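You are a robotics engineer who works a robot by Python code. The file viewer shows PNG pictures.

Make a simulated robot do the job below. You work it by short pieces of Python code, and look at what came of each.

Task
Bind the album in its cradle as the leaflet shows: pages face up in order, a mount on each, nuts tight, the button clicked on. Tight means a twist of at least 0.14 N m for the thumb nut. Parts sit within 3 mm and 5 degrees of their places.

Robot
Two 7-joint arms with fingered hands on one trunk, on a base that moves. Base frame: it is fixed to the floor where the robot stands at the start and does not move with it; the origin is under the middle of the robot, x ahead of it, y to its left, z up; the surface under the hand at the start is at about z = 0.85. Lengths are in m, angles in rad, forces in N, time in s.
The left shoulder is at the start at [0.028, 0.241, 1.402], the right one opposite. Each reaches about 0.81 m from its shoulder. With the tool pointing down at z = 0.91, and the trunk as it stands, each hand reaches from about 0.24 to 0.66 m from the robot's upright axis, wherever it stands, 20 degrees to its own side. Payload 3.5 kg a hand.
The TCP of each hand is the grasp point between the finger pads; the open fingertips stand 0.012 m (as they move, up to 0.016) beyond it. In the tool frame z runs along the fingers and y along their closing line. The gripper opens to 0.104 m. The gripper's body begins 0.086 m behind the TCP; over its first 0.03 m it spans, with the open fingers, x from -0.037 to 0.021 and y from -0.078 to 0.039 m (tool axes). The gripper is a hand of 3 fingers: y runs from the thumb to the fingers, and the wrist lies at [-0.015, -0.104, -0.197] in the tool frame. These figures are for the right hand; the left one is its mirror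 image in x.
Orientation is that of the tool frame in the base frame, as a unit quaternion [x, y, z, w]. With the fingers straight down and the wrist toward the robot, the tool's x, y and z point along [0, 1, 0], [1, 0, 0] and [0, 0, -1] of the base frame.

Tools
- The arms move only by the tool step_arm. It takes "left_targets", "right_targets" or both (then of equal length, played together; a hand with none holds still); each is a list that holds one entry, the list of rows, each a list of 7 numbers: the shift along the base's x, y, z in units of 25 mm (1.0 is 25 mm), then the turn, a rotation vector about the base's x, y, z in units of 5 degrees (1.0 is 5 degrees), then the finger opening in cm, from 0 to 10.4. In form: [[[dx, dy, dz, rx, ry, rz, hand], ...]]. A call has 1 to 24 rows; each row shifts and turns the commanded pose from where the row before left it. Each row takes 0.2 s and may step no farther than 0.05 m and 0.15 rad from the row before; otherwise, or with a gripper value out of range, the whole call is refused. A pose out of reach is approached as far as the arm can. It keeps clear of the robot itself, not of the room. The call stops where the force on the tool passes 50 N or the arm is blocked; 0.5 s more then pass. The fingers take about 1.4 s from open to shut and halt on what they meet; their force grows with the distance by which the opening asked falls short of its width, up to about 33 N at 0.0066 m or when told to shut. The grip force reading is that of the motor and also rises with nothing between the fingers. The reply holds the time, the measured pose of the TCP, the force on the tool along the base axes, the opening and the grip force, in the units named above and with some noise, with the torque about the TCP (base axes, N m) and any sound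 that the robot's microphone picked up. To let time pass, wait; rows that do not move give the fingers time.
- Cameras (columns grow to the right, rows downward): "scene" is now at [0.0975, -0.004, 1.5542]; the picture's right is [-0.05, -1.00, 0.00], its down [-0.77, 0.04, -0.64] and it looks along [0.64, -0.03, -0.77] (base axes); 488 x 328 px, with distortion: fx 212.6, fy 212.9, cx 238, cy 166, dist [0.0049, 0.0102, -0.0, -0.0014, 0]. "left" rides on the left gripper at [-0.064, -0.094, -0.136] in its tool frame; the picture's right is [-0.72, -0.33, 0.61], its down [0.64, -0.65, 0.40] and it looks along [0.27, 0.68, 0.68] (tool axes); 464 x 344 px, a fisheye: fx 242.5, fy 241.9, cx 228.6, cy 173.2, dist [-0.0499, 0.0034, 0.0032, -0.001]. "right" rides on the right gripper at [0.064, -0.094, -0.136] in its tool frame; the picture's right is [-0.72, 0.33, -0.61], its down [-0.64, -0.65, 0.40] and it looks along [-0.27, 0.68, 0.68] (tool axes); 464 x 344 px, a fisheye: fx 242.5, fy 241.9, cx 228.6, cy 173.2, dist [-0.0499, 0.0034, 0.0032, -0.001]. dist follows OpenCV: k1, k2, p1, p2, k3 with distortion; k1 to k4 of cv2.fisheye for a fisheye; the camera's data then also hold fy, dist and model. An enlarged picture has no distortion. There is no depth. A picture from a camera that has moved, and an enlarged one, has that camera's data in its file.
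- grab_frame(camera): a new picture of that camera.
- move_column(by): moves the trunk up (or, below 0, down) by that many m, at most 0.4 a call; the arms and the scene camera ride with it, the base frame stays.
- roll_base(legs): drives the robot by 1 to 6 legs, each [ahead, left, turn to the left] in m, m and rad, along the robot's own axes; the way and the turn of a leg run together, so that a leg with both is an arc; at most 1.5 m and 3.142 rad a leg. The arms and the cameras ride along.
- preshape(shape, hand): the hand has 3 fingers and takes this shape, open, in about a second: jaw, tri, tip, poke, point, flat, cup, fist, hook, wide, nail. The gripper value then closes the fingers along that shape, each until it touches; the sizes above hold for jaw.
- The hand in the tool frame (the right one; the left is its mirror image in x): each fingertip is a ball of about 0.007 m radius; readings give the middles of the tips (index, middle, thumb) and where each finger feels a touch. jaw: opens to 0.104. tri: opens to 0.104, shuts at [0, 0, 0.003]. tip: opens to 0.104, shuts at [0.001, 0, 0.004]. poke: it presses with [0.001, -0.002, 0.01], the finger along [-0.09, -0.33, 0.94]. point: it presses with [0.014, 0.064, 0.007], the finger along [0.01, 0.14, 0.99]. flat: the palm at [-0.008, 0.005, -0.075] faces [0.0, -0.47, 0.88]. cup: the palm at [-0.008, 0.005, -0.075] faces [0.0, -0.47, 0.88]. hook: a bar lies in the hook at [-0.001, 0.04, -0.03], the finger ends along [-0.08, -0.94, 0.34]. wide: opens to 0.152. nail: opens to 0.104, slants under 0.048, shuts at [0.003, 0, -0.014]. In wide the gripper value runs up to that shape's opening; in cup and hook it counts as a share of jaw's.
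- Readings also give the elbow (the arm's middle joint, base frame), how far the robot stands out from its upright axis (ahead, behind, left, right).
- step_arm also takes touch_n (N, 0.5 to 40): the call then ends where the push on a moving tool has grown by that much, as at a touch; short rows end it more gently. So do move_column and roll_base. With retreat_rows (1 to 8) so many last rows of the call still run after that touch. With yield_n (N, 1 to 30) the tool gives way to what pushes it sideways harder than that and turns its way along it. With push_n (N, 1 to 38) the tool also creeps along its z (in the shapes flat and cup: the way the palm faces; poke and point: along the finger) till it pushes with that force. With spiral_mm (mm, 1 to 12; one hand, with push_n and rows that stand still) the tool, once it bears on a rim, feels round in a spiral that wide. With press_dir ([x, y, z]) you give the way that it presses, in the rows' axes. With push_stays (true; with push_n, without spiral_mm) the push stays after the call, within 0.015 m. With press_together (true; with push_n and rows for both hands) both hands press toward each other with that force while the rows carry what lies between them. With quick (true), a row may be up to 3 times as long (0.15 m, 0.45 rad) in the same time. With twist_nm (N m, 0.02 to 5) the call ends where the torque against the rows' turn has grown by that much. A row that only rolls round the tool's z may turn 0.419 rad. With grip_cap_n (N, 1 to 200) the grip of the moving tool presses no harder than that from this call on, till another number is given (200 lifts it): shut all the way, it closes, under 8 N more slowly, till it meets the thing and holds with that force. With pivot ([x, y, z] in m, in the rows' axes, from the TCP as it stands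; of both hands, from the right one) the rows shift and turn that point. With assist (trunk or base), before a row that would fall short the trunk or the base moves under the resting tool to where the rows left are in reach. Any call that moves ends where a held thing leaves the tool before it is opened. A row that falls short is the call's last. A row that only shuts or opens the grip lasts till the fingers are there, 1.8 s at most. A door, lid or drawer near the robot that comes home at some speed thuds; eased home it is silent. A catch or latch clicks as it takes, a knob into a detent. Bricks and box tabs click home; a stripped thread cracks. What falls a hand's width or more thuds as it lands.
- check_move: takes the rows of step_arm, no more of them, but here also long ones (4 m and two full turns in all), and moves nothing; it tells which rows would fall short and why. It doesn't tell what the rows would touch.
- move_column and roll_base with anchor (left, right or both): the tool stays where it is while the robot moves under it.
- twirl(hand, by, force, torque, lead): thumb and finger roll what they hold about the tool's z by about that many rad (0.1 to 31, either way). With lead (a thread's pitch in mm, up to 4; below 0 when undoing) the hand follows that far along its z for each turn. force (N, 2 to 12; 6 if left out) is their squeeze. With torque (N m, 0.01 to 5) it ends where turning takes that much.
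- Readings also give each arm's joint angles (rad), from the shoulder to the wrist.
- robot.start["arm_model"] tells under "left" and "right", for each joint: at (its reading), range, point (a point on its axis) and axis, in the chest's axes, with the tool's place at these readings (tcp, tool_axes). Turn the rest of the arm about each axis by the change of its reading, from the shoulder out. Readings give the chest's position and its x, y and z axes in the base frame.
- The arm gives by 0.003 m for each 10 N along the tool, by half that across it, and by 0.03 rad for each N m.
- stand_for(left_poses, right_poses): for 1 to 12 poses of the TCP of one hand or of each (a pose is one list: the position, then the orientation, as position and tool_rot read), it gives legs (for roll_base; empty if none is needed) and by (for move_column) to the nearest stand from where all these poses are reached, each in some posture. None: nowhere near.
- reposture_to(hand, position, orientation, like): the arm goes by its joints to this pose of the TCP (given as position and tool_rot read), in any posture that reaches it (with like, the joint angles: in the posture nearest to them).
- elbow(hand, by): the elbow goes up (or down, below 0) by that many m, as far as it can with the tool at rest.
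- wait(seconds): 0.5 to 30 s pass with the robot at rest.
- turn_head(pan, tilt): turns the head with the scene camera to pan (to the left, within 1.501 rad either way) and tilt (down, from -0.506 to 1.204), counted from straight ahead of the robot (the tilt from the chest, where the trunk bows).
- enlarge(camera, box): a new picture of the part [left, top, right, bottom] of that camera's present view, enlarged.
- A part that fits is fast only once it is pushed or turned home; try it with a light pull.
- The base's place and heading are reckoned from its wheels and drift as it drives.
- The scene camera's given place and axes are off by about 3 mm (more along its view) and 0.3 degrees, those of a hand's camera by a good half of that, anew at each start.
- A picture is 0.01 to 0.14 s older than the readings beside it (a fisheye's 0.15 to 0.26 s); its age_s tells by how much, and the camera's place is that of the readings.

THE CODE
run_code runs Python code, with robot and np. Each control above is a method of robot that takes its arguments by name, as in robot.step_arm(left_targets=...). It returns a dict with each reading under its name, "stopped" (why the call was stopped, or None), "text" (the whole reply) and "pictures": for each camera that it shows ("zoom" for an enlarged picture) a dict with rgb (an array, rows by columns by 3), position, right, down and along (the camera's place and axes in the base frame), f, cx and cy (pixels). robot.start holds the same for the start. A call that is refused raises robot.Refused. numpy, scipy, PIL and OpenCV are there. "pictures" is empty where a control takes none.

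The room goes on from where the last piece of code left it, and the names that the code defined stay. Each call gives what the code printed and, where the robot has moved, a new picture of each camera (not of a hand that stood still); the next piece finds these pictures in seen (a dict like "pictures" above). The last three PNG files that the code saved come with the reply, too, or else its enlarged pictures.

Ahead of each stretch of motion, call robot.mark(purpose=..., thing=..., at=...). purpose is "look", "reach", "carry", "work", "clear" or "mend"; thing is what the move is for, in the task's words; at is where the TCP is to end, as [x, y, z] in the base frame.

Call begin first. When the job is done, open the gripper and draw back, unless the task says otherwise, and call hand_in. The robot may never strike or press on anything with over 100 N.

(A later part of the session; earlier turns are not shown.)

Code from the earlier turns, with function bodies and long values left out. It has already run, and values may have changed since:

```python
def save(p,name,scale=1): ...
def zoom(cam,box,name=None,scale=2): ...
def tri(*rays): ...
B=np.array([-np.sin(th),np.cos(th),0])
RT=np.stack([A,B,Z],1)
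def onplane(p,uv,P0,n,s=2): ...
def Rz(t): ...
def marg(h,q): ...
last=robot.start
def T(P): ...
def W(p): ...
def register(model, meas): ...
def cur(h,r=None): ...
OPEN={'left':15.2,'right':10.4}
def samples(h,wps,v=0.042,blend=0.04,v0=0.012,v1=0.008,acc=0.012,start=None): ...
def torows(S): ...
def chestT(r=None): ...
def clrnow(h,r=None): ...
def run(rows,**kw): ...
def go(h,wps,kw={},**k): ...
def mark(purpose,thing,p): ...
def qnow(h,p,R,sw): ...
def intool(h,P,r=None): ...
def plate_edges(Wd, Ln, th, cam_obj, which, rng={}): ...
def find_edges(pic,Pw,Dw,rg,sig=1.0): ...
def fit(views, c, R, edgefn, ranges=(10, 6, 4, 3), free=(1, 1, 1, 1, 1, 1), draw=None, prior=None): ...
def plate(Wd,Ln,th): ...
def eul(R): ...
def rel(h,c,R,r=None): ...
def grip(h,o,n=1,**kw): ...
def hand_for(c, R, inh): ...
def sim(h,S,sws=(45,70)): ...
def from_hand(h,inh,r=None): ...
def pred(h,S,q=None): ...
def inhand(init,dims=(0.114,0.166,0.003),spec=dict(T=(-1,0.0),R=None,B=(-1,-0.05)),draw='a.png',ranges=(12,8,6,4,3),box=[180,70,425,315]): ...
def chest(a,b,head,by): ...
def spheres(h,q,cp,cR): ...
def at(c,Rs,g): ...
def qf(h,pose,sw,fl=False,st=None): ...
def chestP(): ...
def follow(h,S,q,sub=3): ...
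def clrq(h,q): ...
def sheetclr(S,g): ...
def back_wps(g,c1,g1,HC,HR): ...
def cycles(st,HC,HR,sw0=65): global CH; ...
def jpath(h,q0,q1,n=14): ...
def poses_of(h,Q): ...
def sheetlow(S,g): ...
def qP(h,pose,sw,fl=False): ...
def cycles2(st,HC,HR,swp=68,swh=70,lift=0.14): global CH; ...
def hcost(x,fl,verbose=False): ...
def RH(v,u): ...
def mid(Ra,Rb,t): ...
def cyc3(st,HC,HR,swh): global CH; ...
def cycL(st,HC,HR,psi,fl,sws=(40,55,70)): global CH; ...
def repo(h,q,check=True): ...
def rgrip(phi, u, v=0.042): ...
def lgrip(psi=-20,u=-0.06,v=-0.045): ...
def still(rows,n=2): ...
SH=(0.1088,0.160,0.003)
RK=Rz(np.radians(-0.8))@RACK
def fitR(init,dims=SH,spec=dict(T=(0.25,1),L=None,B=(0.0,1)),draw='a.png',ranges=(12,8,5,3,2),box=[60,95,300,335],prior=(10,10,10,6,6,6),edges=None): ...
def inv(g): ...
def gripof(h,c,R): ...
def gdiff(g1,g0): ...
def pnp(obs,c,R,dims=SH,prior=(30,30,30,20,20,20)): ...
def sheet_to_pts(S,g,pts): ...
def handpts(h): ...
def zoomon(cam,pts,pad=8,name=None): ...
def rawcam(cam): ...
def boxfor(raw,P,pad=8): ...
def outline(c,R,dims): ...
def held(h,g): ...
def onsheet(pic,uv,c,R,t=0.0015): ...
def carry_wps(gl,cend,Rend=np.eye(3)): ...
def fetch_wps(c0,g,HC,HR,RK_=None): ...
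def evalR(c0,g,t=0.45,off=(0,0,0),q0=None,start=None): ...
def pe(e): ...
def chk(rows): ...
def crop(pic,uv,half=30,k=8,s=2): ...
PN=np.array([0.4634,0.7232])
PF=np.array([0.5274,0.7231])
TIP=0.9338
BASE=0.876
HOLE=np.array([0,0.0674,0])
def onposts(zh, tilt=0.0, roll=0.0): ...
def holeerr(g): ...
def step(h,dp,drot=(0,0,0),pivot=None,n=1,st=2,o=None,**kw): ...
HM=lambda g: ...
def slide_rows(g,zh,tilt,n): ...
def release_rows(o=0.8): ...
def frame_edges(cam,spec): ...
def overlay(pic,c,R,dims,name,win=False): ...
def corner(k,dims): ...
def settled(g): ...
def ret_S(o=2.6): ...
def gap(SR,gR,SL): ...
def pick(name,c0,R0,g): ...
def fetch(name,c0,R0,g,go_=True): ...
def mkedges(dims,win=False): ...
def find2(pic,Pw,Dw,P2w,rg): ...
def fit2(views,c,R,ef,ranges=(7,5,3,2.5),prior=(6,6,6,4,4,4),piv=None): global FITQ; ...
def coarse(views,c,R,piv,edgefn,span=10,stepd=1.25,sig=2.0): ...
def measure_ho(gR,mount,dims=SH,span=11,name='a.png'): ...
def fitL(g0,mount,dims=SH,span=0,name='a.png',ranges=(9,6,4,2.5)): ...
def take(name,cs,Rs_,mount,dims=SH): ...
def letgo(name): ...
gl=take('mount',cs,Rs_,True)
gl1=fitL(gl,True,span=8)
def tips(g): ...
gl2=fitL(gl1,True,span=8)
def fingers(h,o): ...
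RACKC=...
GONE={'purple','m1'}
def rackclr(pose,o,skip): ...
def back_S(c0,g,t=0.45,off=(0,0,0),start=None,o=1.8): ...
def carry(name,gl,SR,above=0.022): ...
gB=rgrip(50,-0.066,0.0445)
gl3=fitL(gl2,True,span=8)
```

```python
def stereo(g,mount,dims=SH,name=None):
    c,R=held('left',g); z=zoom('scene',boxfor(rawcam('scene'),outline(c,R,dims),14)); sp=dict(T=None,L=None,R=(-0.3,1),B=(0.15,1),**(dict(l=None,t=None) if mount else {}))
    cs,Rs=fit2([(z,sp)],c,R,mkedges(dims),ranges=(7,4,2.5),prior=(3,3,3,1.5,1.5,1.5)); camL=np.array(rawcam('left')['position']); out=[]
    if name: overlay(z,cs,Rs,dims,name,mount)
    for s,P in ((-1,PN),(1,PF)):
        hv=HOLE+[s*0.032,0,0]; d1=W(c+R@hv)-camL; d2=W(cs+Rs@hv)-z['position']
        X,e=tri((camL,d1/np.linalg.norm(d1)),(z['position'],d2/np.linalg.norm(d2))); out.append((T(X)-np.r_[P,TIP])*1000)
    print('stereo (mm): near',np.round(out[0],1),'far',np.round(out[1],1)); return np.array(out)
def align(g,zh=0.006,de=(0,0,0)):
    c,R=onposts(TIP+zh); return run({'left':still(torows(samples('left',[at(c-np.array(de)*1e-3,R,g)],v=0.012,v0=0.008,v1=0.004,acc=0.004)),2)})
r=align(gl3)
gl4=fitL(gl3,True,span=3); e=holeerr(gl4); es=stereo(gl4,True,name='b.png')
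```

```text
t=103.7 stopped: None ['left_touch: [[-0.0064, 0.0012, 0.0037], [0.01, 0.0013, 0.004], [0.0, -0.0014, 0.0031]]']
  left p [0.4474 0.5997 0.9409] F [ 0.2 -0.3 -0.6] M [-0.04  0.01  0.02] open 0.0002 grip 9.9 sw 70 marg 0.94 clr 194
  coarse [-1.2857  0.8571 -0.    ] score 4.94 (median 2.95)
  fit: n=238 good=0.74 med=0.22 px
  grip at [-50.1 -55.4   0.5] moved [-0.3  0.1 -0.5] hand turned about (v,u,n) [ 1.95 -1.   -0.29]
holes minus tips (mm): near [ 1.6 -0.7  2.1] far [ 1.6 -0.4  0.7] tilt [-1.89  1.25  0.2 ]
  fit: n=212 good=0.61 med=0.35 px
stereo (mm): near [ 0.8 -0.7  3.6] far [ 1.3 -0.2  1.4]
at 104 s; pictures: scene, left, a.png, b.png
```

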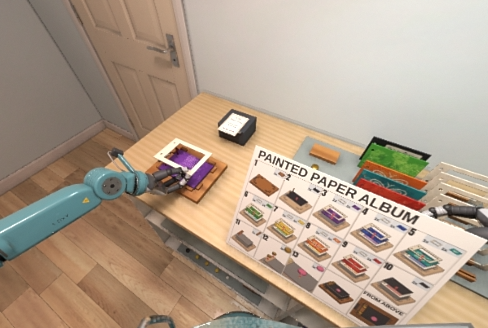

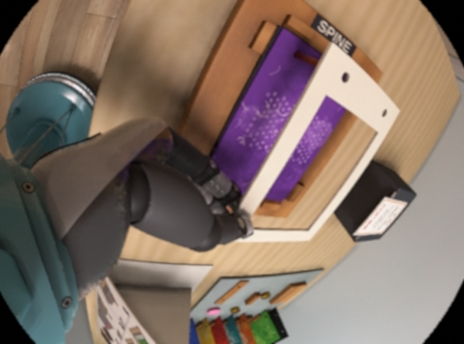

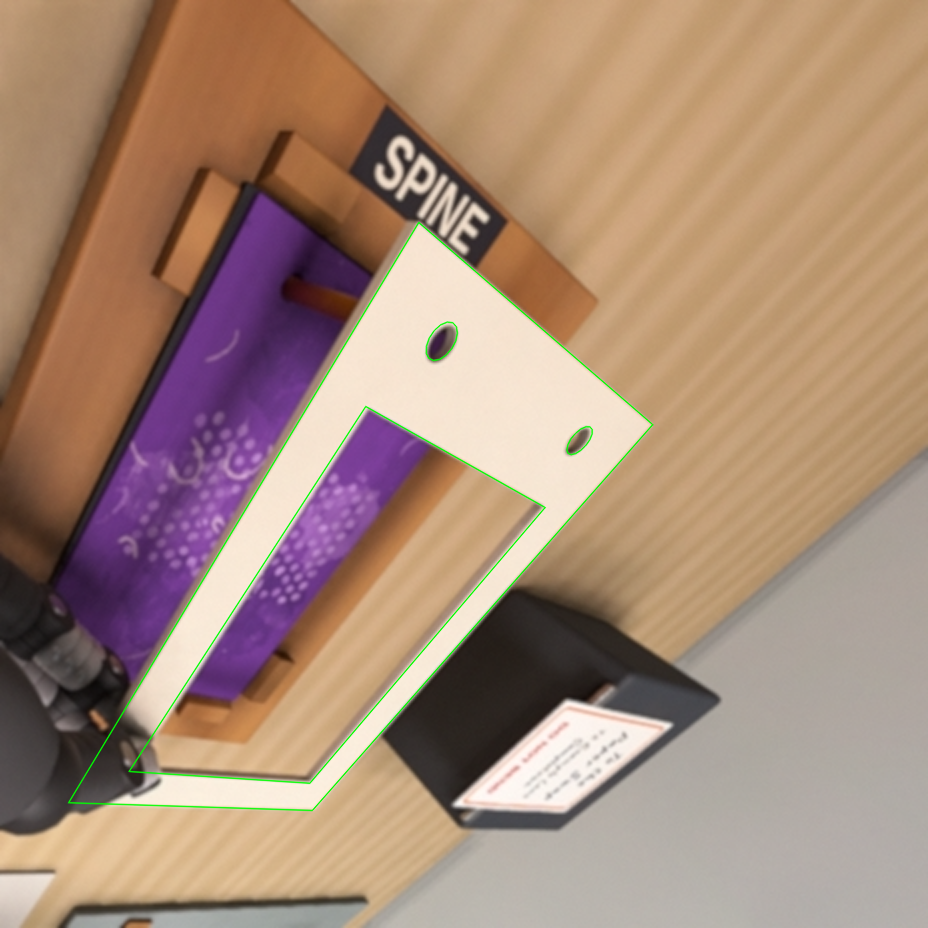

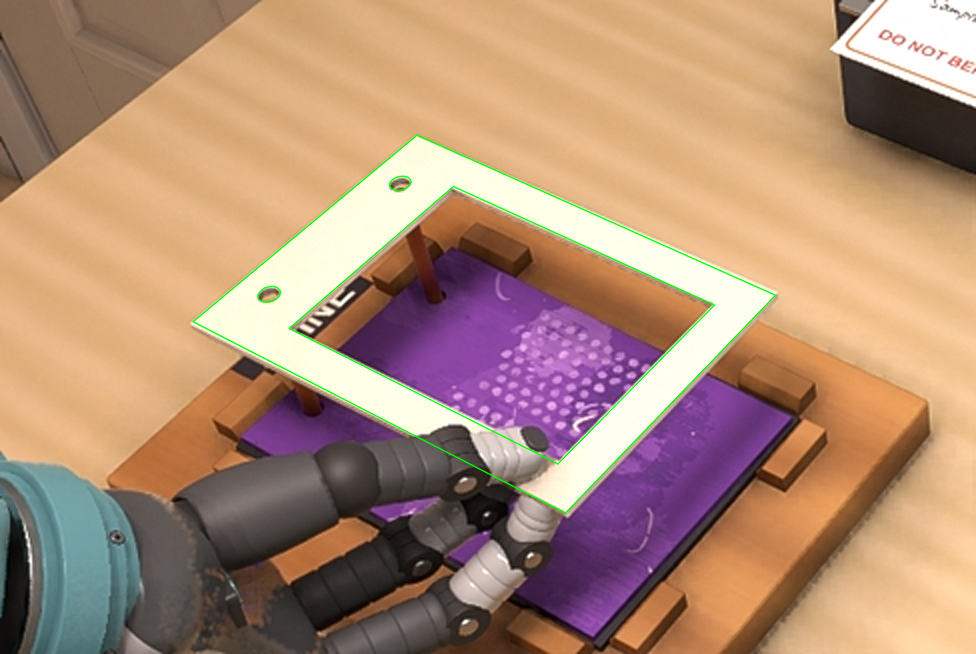

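```python
def thread(e,depth=0.011):
    em=e.mean(0)*1e-3; yaw=-np.degrees((e[1][1]-e[0][1])/64.)*0.7; p,R=cur('left')
    piv=np.r_[(PN+PF)/2,TIP]+em; dR=Rz(np.radians(yaw)); p1=piv+dR@(p-piv)-[em[0],em[1],0]; o=OPEN['left']
    dz=em[2]+depth; n=max(2,int(np.ceil(dz/0.0045)))
    rows=[[*map(float,RT@(p1-p)/0.025),0,0,float(yaw/5),o]]+[[0,0,float(-dz/n/0.025),0,0,0,o]]*n
    r=run({'left':still(rows,2)},touch_n=3); zoom('left',[300,30,420,150],'b.png'); return r
r=thread((e+es)/2,0.009); gl5=fitL(gl4,True,span=4,name=None); holeerr(gl5)
```

```text
t=105.1 stopped: None ['left_touch: [[-0.0059, 0.0012, 0.0039], [0.0094, 0.001, 0.0046], [0.0002, -0.0023, 0.0036]]']
  left p [0.4451 0.6007 0.9312] F [ 0.  -0.6 -0.2] M [-0.04  0.02  0.  ] open 0.0002 grip 10.0 sw 70 marg 0.97 clr 194
  coarse [0.5714 0.5714 0.5714] score 4.87 (median 2.66)
  fit: n=238 good=0.75 med=0.26 px
  grip at [-49.  -56.5   0.9] moved [ 1.1 -1.1  0.4] hand turned about (v,u,n) [-0.22 -0.37  0.08]
holes minus tips (mm): near [-1.1  1.2 -8.2] far [-1.1  1.2 -9.8] tilt [-1.96  1.46 -0.12]
at 105 s; pictures: scene, left, b.png
```

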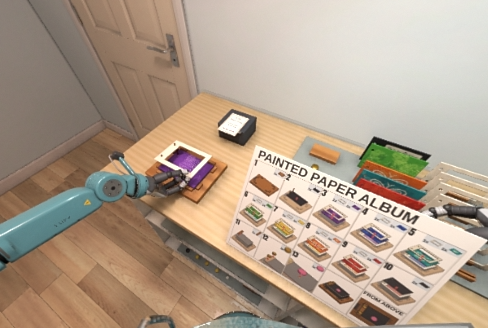

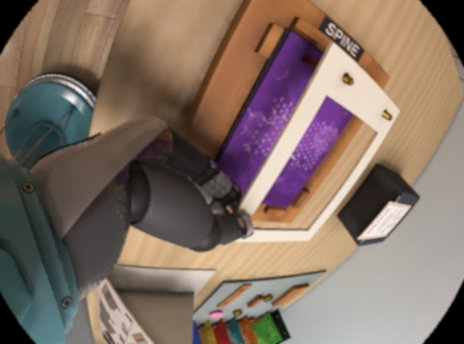

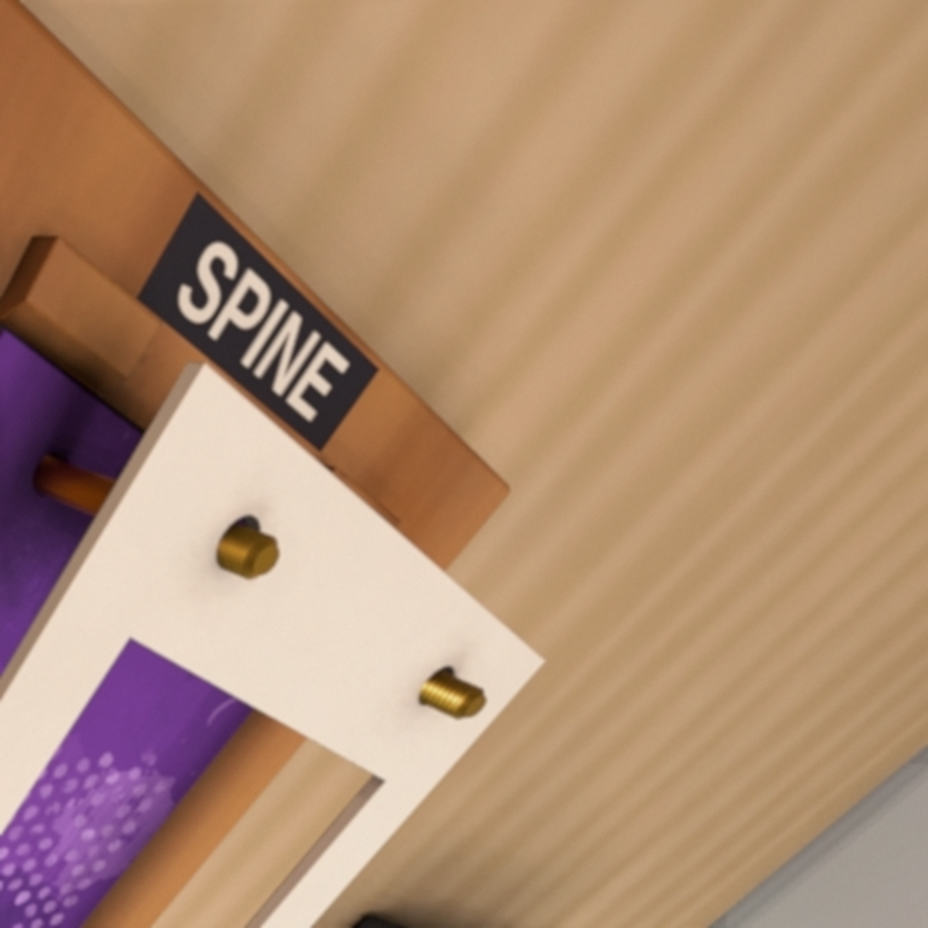

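```python
CRC=np.array([0.4954,0.656])
def boxdist(P,c,h): return np.linalg.norm(np.clip(np.abs(P-c)-h,0,None),axis=1)
def cradleclr(pose,o,top):
    P,r=fingers('left',o); P=pose[0]+P@pose[1].T
    bx=[([*CRC,0.8645],[0.091,0.116,0.008]),([CRC[0]-0.065,CRC[1]-0.066,0.877],[0.006,0.014,0.004]),([*CRC,(0.872+top)/2],[0.056,0.082,(top-0.872)/2]),([0.6,0.5,0.8],[0.28,0.5,0.057])]
    return min((boxdist(P,np.array(c),np.array(h))-r).min() for c,h in bx)
def lay(name,g,k,maxtilt=11.):    # k sheets already lie on the back cover
    top=BASE+0.003*k; zf=top+0.0015+0.004
    for zt in np.arange(0.90,0.96,0.0005):
        tilt=min(maxtilt,np.degrees(np.arcsin((zt-zf)/0.125))); zh=max(zf,zt-0.125*np.sin(np.radians(tilt)))
        pose=at(*onposts(zh,tilt),g)
        if cradleclr(pose,0.5,top)>0.002: break
    print('  lay: holes at %.4f (stack %.4f) tilt %.1f tcp z %.4f'%(zh,top,tilt,pose[0][2]))
    c,R=held('left',g); n=int(np.clip(np.ceil(max(((c+R@HOLE)[2]-zh)/0.006,tilt/2.5)),3,6))
    r=run({'left':slide_rows(g,zh,tilt,n)},touch_n=4)
    if r['stopped']: return r
    pl,Rl=cur('left'); mark('clear',name,pl+[-0.038,0.004,0])
    return run({'left':still(release_rows(),2)})
def check_stack(k,mount,dims=SH):
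    z=zoom('scene',[140,132,230,200]); c,R=onposts(BASE+0.003*k+0.0015)
    sp=dict(T=(-0.6,0.6),L=(-.4,.4),R=(-.4,.4),B=(0.1,.6),**(dict(l=None,t=None) if mount else {}))
    c1,R1=fit2([(z,sp)],c,R,mkedges(dims),ranges=(4,3,2),prior=(3,3,3,1.5,1.5,1.5)); print('  on the stack: off',np.round((c1-c)*1000,1),eul(R1@R.T)); save(z,'c.png',2)
r=lay('mount',gl5,1); check_stack(1,True)
```

```text
lay: holes at 0.8946 (stack 0.8790) tilt 11.0 tcp z 0.9192
t=106.9 stopped: None ['left_touch: [[-0.0062, 0.0008, 0.0038], [0.01, 0.0008, 0.004], [0.0004, -0.0015, 0.0032]]']
  left p [0.4467 0.6019 0.9184] F [ 0.6 -0.1  0.6] M [-0.03  0.01 -0.02] open 0.0002 grip 10.0 sw 67 marg 1.10 clr 195
t=109.0 stopped: None []
  left p [0.4081 0.6046 0.9173] F [0.1 0.1 0.4] M [ 0.01 -0.01  0.01] open 0.0064 grip 0.0 sw 72 marg 1.00 clr 197
  fit: n=212 good=0.68 med=0.18 px
  on the stack: off [-1.7 -0.7  0.6] [ 0.34 -0.82 -0.87]
at 109 s; pictures: scene, left, c.png
```

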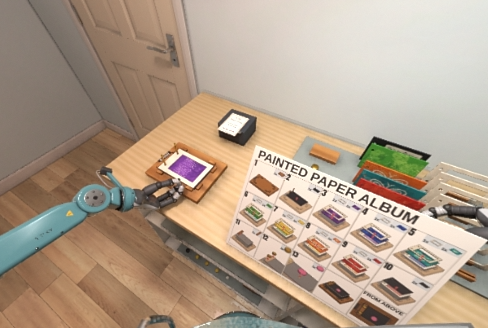

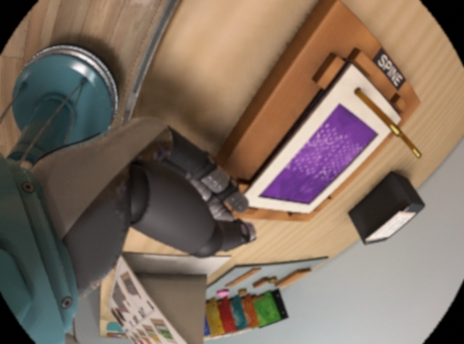

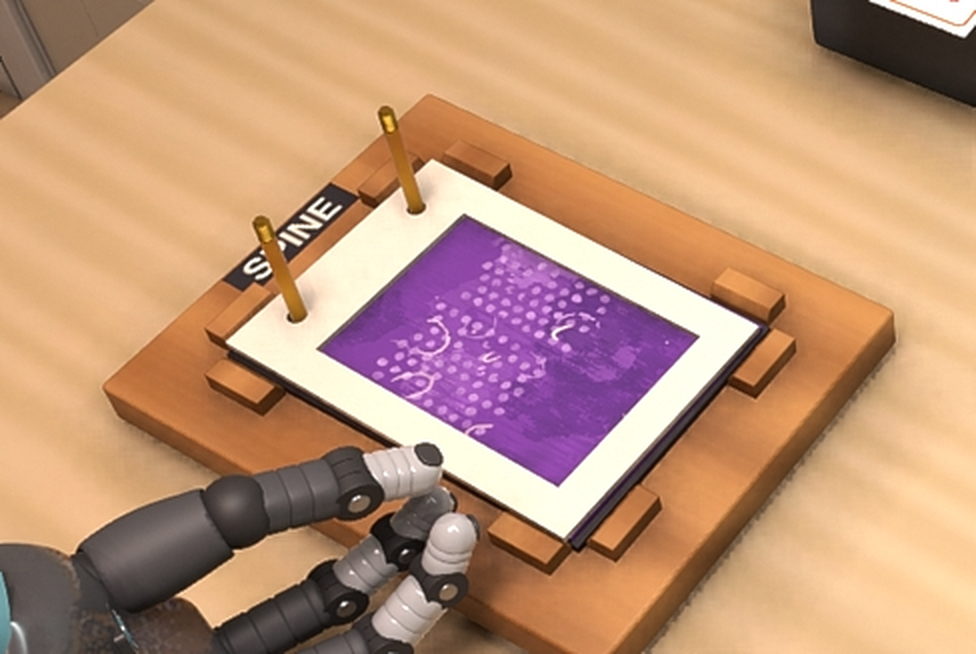

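```python
def locate(nm,spec,dims=SH,name='a.png'):
    c0=RACKC[nm]; z=zoom('right',boxfor(rawcam('right'),outline(c0,RK,dims),14))
    c,R=fit2([(z,spec)],c0,RK,mkedges(dims),ranges=(12,8,5,3,2),prior=(1.5,3,3,0.7,0.7,0.7)); overlay(z,c,R,dims,name,nm[0]=='m')
    print(nm,c,'moved',np.round((c-c0)*1000,1),eul(R@RK.T)); return c,R
cB,RB=locate('blue',dict(T=(-0.4,1),L=None,R=(-1,0.3),B=(0.68,1)))
Lf=zoom('right',[5,170,105,270],'b.png')
```

```text
fit: n=150 good=0.93 med=0.07 px
blue [0.5926 0.0568 0.9153] moved [ 1.6 -0.2 -0.2] [-0.25  0.29 -0.16]
at 109 s; pictures: a.png, b.png
```

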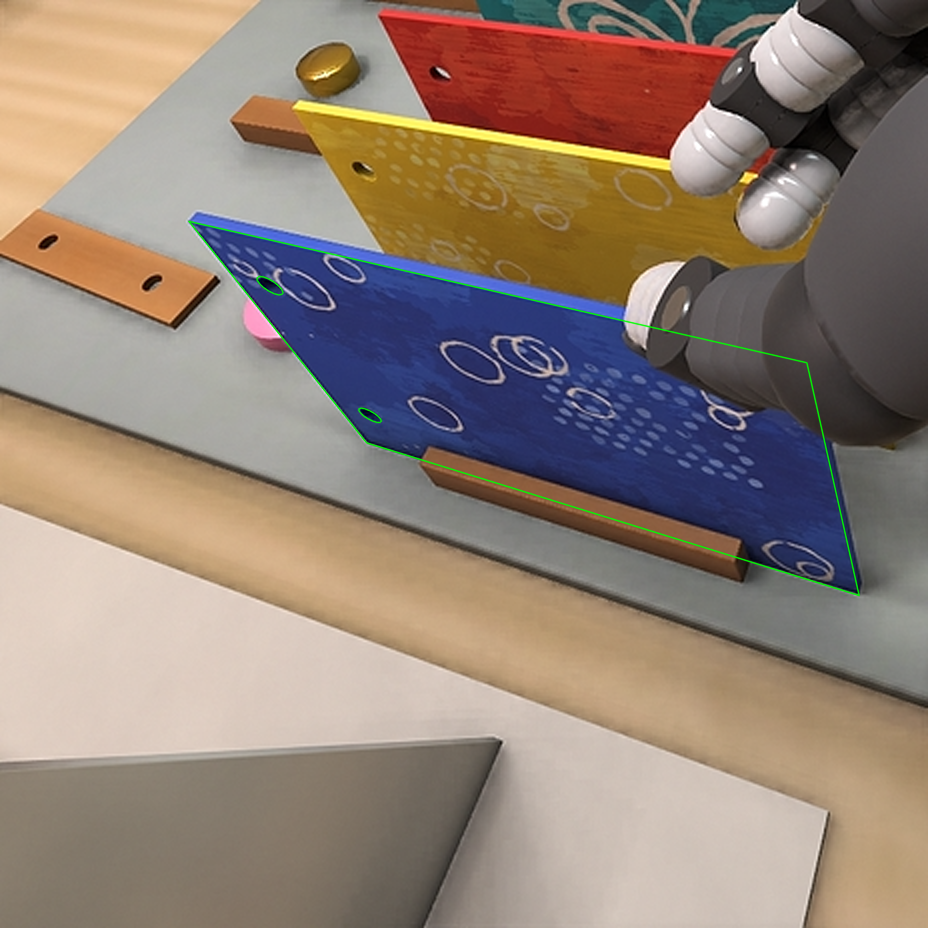

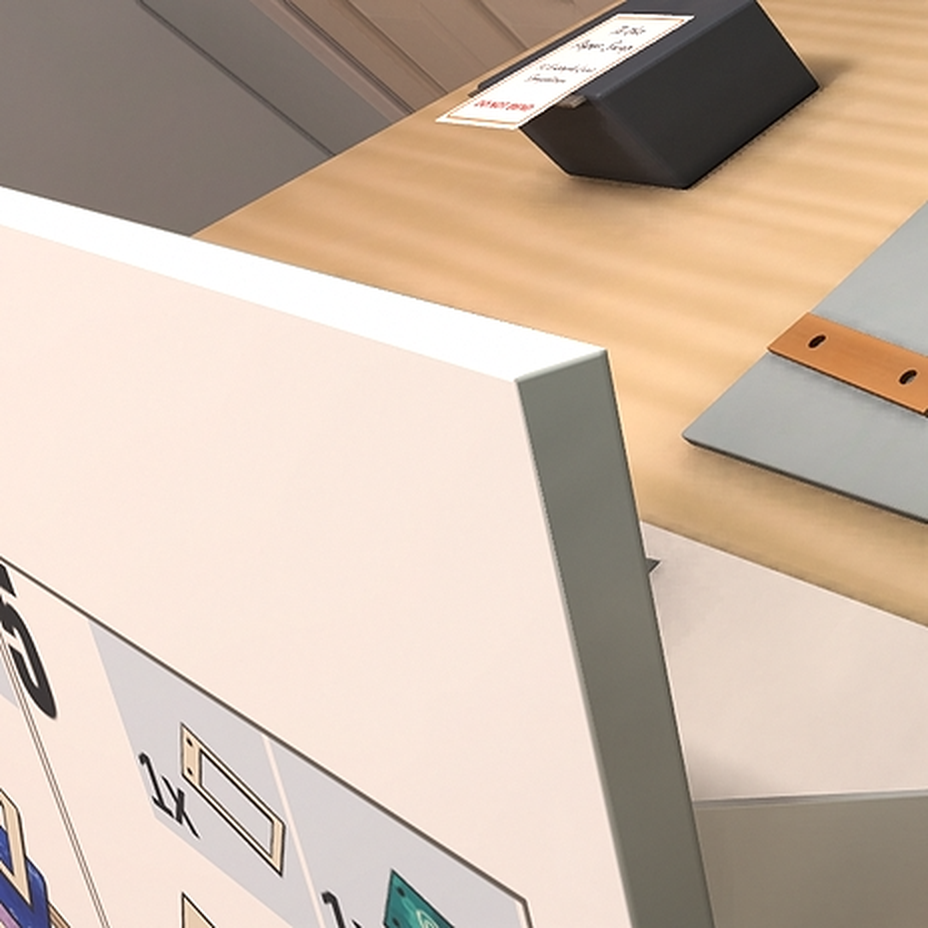

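```python
print('camera',T(Lf['position']),'corner',T(onplane(Lf,(515,381),W([0,-0.027,0]),B)),T(onplane(Lf,(607,350),W([0,-0.027,0]),B)))
def pick(name,c0,R0,g,cap=14):
    pg,Rg=at(c0,R0,g); mark('reach',name,pg); o=OPEN['right']
    S=samples('right',[(pg+[0,0,0.022],Rg,o),(pg,Rg,o)],v=0.018,v0=0.008,v1=0.005,acc=0.007,blend=0.01); Q=pred('right',S)
    assert min(clrq('right',q) for q in Q)>0.015
    r=run({'right':torows(S)})
    if r['stopped']: return False
    print('  off target mm',np.round((cur('right')[0]-pg)*1000,1))
    r=grip('right',0.0,grip_cap_n=cap); t=r.get('right_touch')
    return t is not None and not r['stopped']
gR=gB; cB=np.array([0.592,0.0568,0.9153])
if pick('blue page',cB,RK,gR):
    GONE.add('blue')
    if fetch('blue page',cB,RK,gR): cs,Rs_=measure_ho(gR,False)
```

```text
camera [ 0.4959 -0.0717  1.1391] corner [ 0.5026 -0.027   1.1163] [ 0.5053 -0.027   1.1148]
right rows 5 sw [37, 37, 36, 36, 36] 36 marg 0.49 clr 23 end [-0.43  0.25  0.89  1.93  1.36 -1.1   0.11] err 0.0001
t=110.3 stopped: None []
  right p [ 0.5913 -0.0115  0.9633] F [ 0.3  1.  -0.5] M [0.01 0.01 0.  ] open 0.0155 grip 0.0 sw 36 marg 0.57 clr 23
  off target mm [0.2 0.8 0.9]
t=111.7 stopped: None ['right_touch: [[0.0065, -0.0007, 0.0045], [-0.0109, -0.0002, 0.0037], [0.0, -0.0024, 0.002]]']
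  right p [ 0.5911 -0.0117  0.9633] F [-0.7  0.5  0. ] M [ 0.   -0.03 -0.03] open 0.0014 grip 14.3 sw 36 marg 0.57 clr 22
right rows 17 sw [37, 37, 37, 34, 32, 30, 28, 25, 23] 23 marg 0.19 clr 22 end [-0.2   0.34  0.81  2.32  1.58 -1.05  1.67] err 0.0000
left rows 18 sw [72, 74, 71, 67, 63, 61, 61, 62, 63] 64 marg 0.47 clr 54 end [ 1.16  0.2  -1.23  1.81 -2.28  0.68 -0.81] err 0.0000
  sheet-leaflet 0.080 sheet-left 0.043
['every row is in reach']
t=115.9 stopped: None ['right_touch: [[0.0045, -0.0002, 0.0035], [-0.0109, 0.0, 0.0031], [0.0, -0.003, 0.0024]]']
  left p [0.5392 0.2505 1.219 ] F [ 0.8 -0.6 -0.2] M [-0.01  0.02 -0.02] open 0.0236 grip 0.1 sw 64 marg 0.58 clr 60
  right p [0.5969 0.1164 1.236 ] F [ 0.7  0.7 -0.4] M [-0.    0.01  0.02] open 0.0005 grip 13.8 sw 25 marg 0.19 clr 48
  coarse [-3.5  -2.25  2.75] score 4.47 (median 1.63)
  fit: n=158 good=0.94 med=0.05 px
  at hand-over [-4.  -3.4 -4.1] [-2.34 -1.08  3.34]
  grip at [ 48.  -69.6   1.5] moved [ 0.9 -0.5  1.5] hand turned about (v,u,n) [-1.59 -0.61 -4.05]
at 116 s; pictures: scene, right, left, a.png
```

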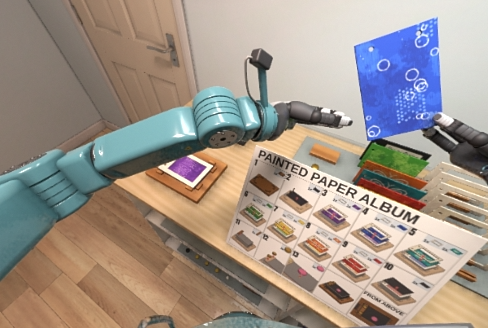

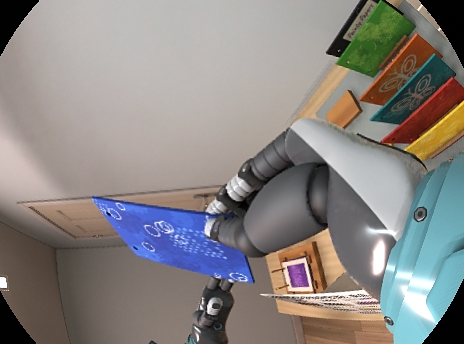

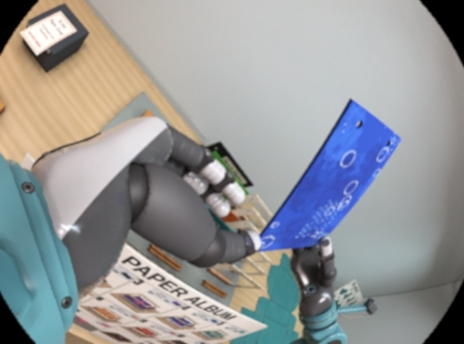

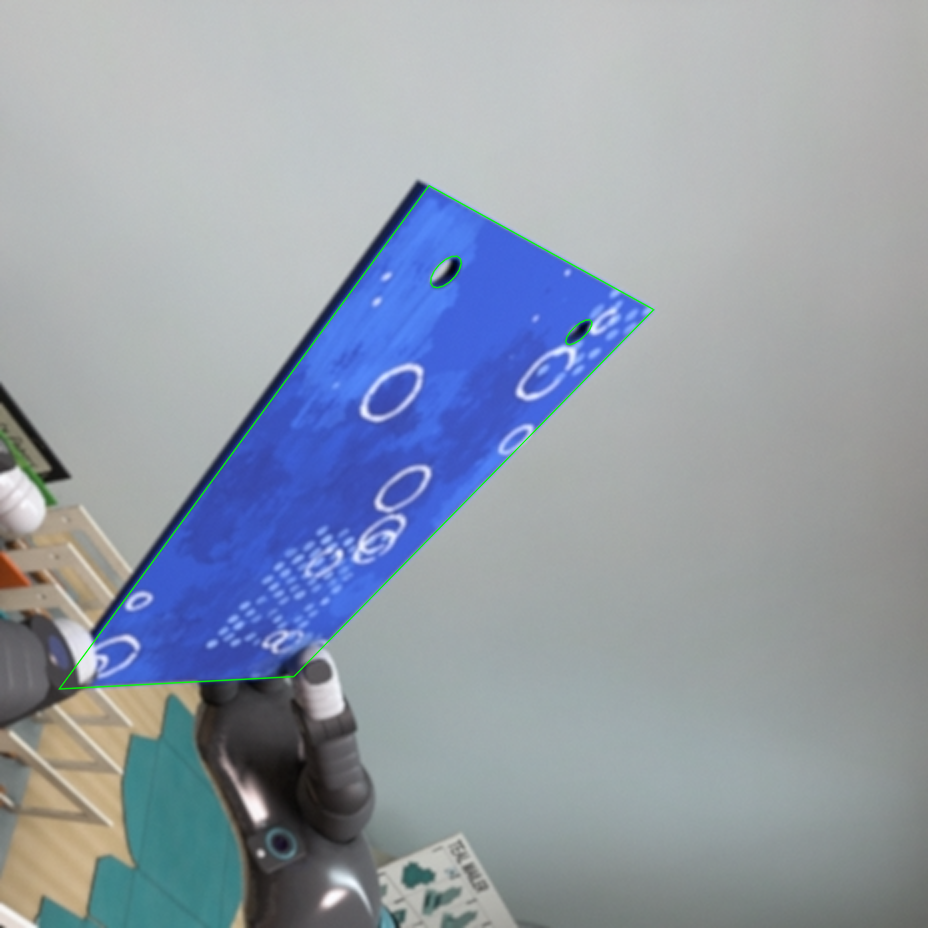

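```python
def take(name,cs,Rs_,mount,dims=SH):
    gl=lgrip(-20,-dims[1]/2+0.019,-dims[0]/2+(0.0072 if mount else 0.0094)); pL,RL=at(cs,Rs_,gl)
    SL=samples('left',[(pL-RL[:,2]*0.022,RL,2.2),(pL,RL,2.0)],v=0.018,v0=0.008,v1=0.005,acc=0.006,blend=0.01); Q=pred('left',SL)
    assert min(marg('left',q) for q in Q)>0.1 and min(clrq('left',q) for q in Q)>0.02
    mark('carry',name,pL); r=run({'left':torows(SL)}); assert not r['stopped']
    print('  off target mm (v,u,n)',np.round((cur('left')[0]-pL)@Rs_*1000,1))
    r=grip('left',0.0,grip_cap_n=10 if mount else 18); t=r.get('left_touch'); assert t is not None and not r['stopped'] and '-,' not in str(t).replace('-0','')
    return gl
def letgo(name):
    pr,Rr=cur('right'); d=-Rr[:,2]*0.03+[0,0,0.004]; mark('clear',name,pr+d); OPEN['right']=2.0; S=samples('right',[(pr+d,Rr)],v=0.02)
    assert min(clrq('right',q) for q in follow('right',S,np.array(last['right_joint angles'])))>0.015
    return run({'right':[[0,0,0,0,0,0,2.0]]+still(torows(S),1)})
gl=take('blue page',cs,Rs_,False); r=letgo('blue page'); gl1=fitL(gl,False,span=9); tips(gl1)
for phi,u in ((20,-0.03),(15,-0.015),(15,-0.03),(10,-0.015)):
    for off in ((0,0,-0.03),(0.03,0,-0.07)): print(phi,u,off,pe(evalR(RACKC['m2'],rgrip(phi,u,0.0475),0.5,off)))
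```

```text
left rows 5 sw [63, 61, 60, 59, 59] 59 marg 0.44 clr 51 end [ 1.1   0.04 -1.24  1.71 -2.41  0.66 -0.73] err 0.0000
t=117.3 stopped: None ['right_touch: [[0.0044, 0.0002, 0.0041], [-0.0109, 0.0003, 0.0033], [-0.0003, -0.0027, 0.0023]]']
  left p [0.5538 0.1999 1.209 ] F [ 0.  -0.3  0. ] M [ 0.01  0.   -0.03] open 0.0209 grip 0.0 sw 59 marg 0.45 clr 52
  off target mm (v,u,n) [-0.6 -1.4 -0. ]
t=119.1 stopped: None ['left_touch: [[-0.0084, -0.0005, 0.0036], [0.0117, -0.0011, 0.0042], [-0.0003, -0.0049, 0.002]]', 'right_touch: [[0.0052, 0.0002, 0.0041], [-0.0108, 0.0, 0.0024], [0.0002, -0.0023, 0.0017]]']
  left p [0.5538 0.2001 1.2092] F [ 0.6 -1.2  0. ] M [ 0.02 -0.    0.01] open 0.0 grip 17.7 sw 59 marg 0.45 clr 52
t=121.0 stopped: None ['left_touch: [[-0.0101, -0.0015, 0.0028], [0.0112, -0.0008, 0.0037], [0.0002, -0.004, 0.0028]]']
  right p [0.5952 0.0877 1.2269] F [ 0.2 -0.3 -0.6] M [-0.03  0.01 -0.01] open 0.0189 grip 0.1 sw 26 marg 0.24 clr 45
  coarse [-6.4286 -1.2857  0.    ] score 4.14 (median 1.71)
  fit: n=158 good=0.97 med=0.09 px
  grip at [-46.7 -63.5  -0.7] moved [ 2.  -3.9 -0.7] hand turned about (v,u,n) [7.42 1.9  1.71]
  tips in sheet axes (mm) [[-39.8, -55.6, -3.0], [-46.7, -76.3, -5.3], [-43.4, -65.2, 8.6]]
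20 -0.03 (0, 0, -0.03) marg 0.26 clr 51 sheet 83 sw pick 48 ho 54 j2max 1.09 elbow>1.75 rows (18, 17)
20 -0.03 (0.03, 0, -0.07) marg 0.26 clr 50 sheet 83 sw pick 48 ho 54 j2max 1.09 elbow>1.71 rows (18, 17)
15 -0.015 (0, 0, -0.03) marg 0.26 clr 51 sheet 82 sw pick 51 ho 61 j2max 1.20 elbow>1.82 rows (18, 17)
15 -0.015 (0.03, 0, -0.07) marg 0.26 clr 50 sheet 82 sw pick 51 ho 61 j2max 1.21 elbow>1.76 rows (18, 17)
15 -0.03 (0, 0, -0.03) marg 0.26 clr 52 sheet 83 sw pick 50 ho 58 j2max 1.14 elbow>1.80 rows (18, 17)
15 -0.03 (0.03, 0, -0.07) marg 0.26 clr 51 sheet 83 sw pick 51 ho 58 j2max 1.15 elbow>1.73 rows (18, 17)
10 -0.015 (0, 0, -0.03) marg 0.26 clr 51 sheet 82 sw pick 54 ho 65 j2max 1.29 elbow>1.81 rows (19, 17)
10 -0.015 (0.03, 0, -0.07) marg 0.26 clr 50 sheet 82 sw pick 54 ho 65 j2max 1.29 elbow>1.77 rows (19, 17)
at 121 s; pictures: scene, right, left, a.png
```

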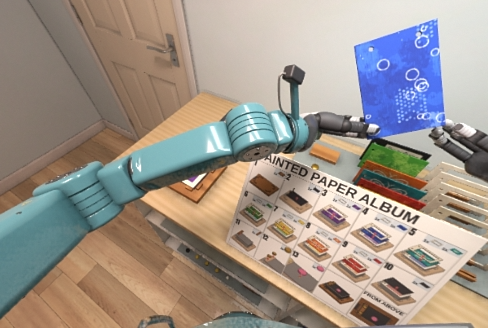

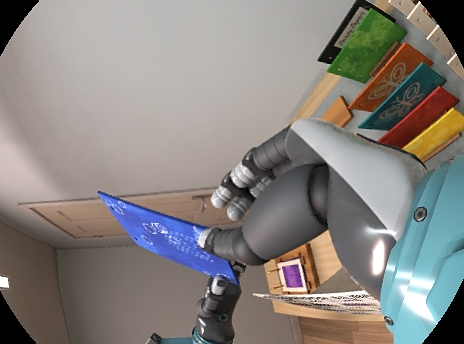

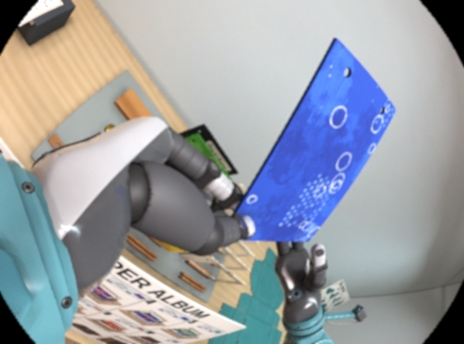

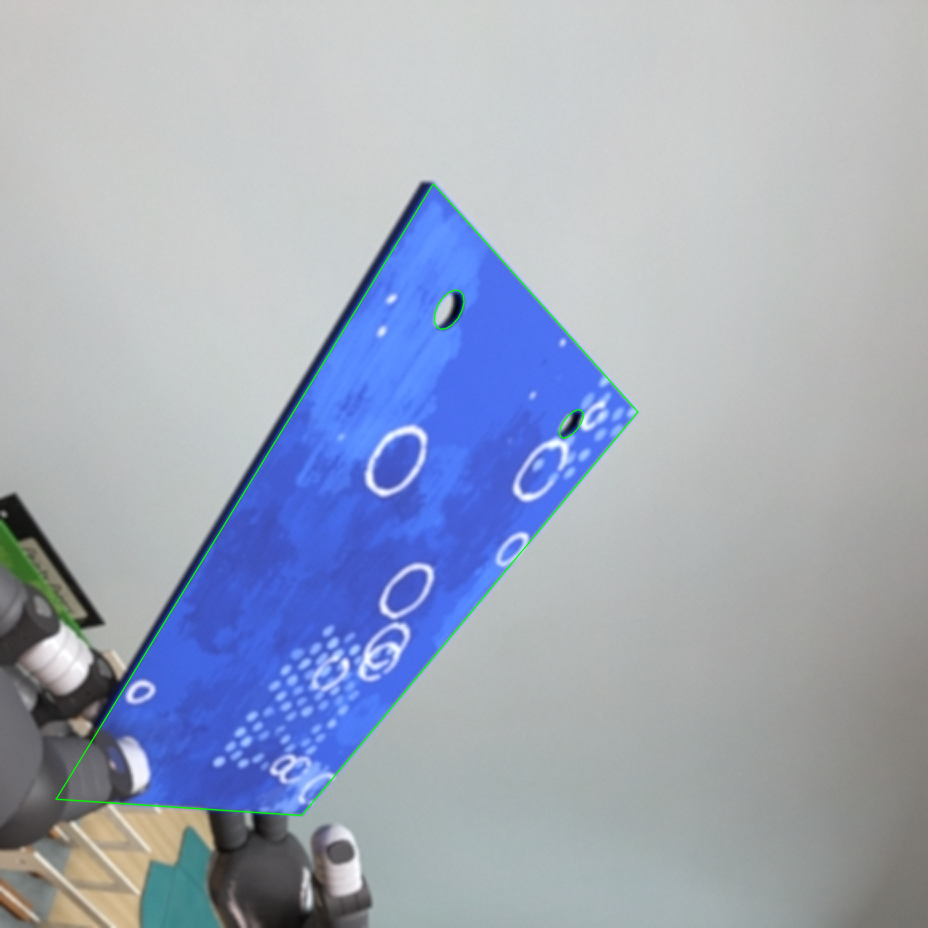

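```python
r=run({'left':[[0,0,0,0,0,0,0.0]]*3},grip_cap_n=10); print(last['left_fingertips'])
gl2=fitL(gl1,False,span=9); tips(gl2); gdiff(gl2,gl)
```

```text
t=122.0 stopped: None ['left_touch: [[-0.0052, 0.0, 0.0035], [0.0115, -0.0026, 0.0028], [0.0016, -0.0042, 0.0022]]']
  left p [0.5538 0.2003 1.2092] F [-0.  -0.4 -0.9] M [-0.    0.05 -0.01] open 0.0 grip 10.5 sw 59 marg 0.45 clr 52
[[-0.0057, 0.004, 0.0043], [0.0103, 0.0031, 0.0034], [0.0008, -0.0089, 0.0031]]
  coarse [ 3.8571 -2.5714  0.    ] score 4.64 (median 1.86)
  fit: n=158 good=0.97 med=0.06 px
  grip at [-46.7 -63.1  -0.9] moved [ 0.1  0.4 -0.2] hand turned about (v,u,n) [-4.51  1.53 -0.36]
  tips in sheet axes (mm) [[-41.0, -58.9, -5.1], [-47.0, -73.8, -4.5], [-43.4, -65.3, 7.7]]
  grip at [-46.7 -63.1  -0.9] moved [ 2.1 -3.5 -0.9] hand turned about (v,u,n) [2.94 3.47 1.18]
at 122 s; pictures: scene, a.png
```

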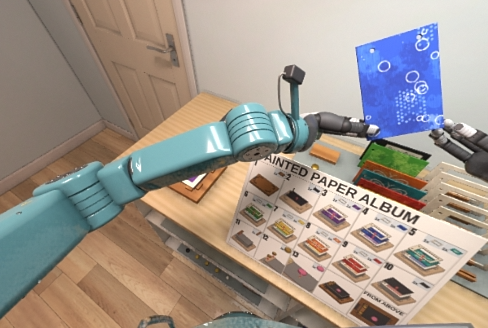

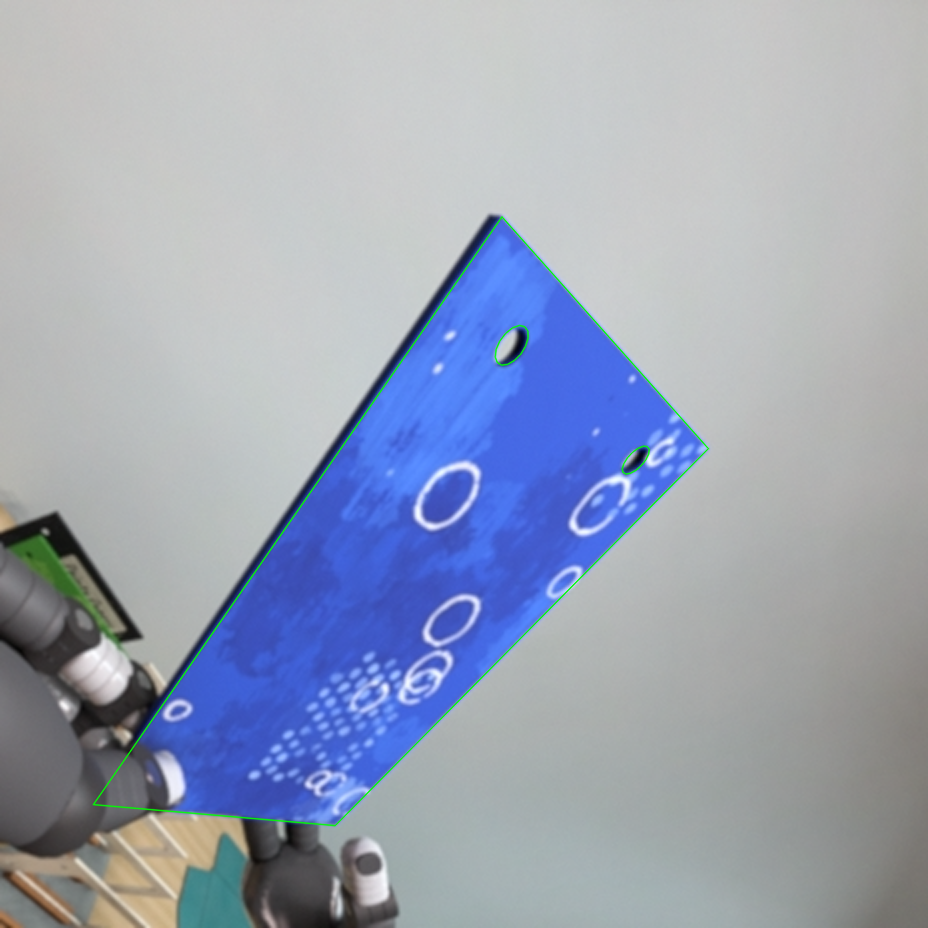

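```python
def take(name,cs,Rs_,mount,dims=SH):
    gl=lgrip(-20,-dims[1]/2+0.023,-dims[0]/2+(0.0072 if mount else 0.009)); pL,RL=at(cs,Rs_,gl)
    SL=samples('left',[(pL-RL[:,2]*0.022,RL,2.2),(pL,RL,2.0)],v=0.018,v0=0.008,v1=0.005,acc=0.006,blend=0.01); Q=pred('left',SL)
    assert min(marg('left',q) for q in Q)>0.1 and min(clrq('left',q) for q in Q)>0.02
    mark('carry',name,pL); r=run({'left':torows(SL)}); assert not r['stopped']
    print('  off target mm (v,u,n)',np.round((cur('left')[0]-pL)@Rs_*1000,1))
    r=grip('left',0.0,grip_cap_n=10); t=r.get('left_touch'); assert t is not None and not r['stopped'] and all(isinstance(x,list) for x in t)
    return gl
gR=rgrip(20,-0.03,0.0468); print(pe(evalR(RACKC['m2'],gR,0.5,(0,0,0))))
carry('blue page',gl2,back_S(RACKC['m2'],gR,0.5,(0,0,0)),0.022)
gl3=fitL(gl2,False,span=8); tips(gl3); e=holeerr(gl3); es=stereo(gl3,False,name='b.png')
```

```text
marg 0.25 clr 52 sheet 83 sw pick 47 ho 53 j2max 1.09 elbow>1.75 rows (18, 17)
left rows 17 sw [58, 56, 55, 55, 57, 59, 62, 64, 64] 64 marg 0.44 clr 47 end [ 0.57  0.74 -0.87  1.67 -2.03  0.68 -0.39] err 0.0001
right rows 18 sw [26, 29, 32, 34, 36, 39, 42, 45, 47] 47 marg 0.25 clr 52 end [-0.55  0.62  1.08  1.82  1.17 -1.23  0.11] err 0.0000
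['every row is in reach']
t=126.1 stopped: None ['left_touch: [[-0.0073, -0.0005, 0.0037], [0.0102, -0.0019, 0.0032], [0.0011, -0.0024, 0.0031]]']
  left p [0.4504 0.591  0.9567] F [-0.5  0.8 -0.7] M [-0.01  0.01  0.  ] open 0.0 grip 10.0 sw 64 marg 0.82 clr 183
  right p [ 0.6422 -0.1625  1.0038] F [0.6 0.8 0.4] M [-0.   -0.02 -0.02] open 0.0171 grip 0.1 sw 46 marg 0.61 clr 111
  coarse [-8.      3.4286 -1.1429] score 4.83 (median 1.81)
  fit: n=157 good=0.96 med=0.21 px
  grip at [-45.4 -62.5  -0.4] moved [1.3 0.6 0.5] hand turned about (v,u,n) [ 7.13 -2.96  1.37]
  tips in sheet axes (mm) [[-40.0, -58.1, -4.8], [-45.2, -72.6, -5.3], [-42.3, -65.2, 9.6]]
holes minus tips (mm): near [ 2.4 -3.6  6.1] far [ 2.3 -4.9  2.9] tilt [-7.27  2.96 -1.11]
  fit: n=159 good=0.89 med=0.20 px
stereo (mm): near [ 3.4 -3.2  6. ] far [ 3.7 -4.4  2.8]
at 126 s; pictures: scene, right, left, a.png, b.png
```

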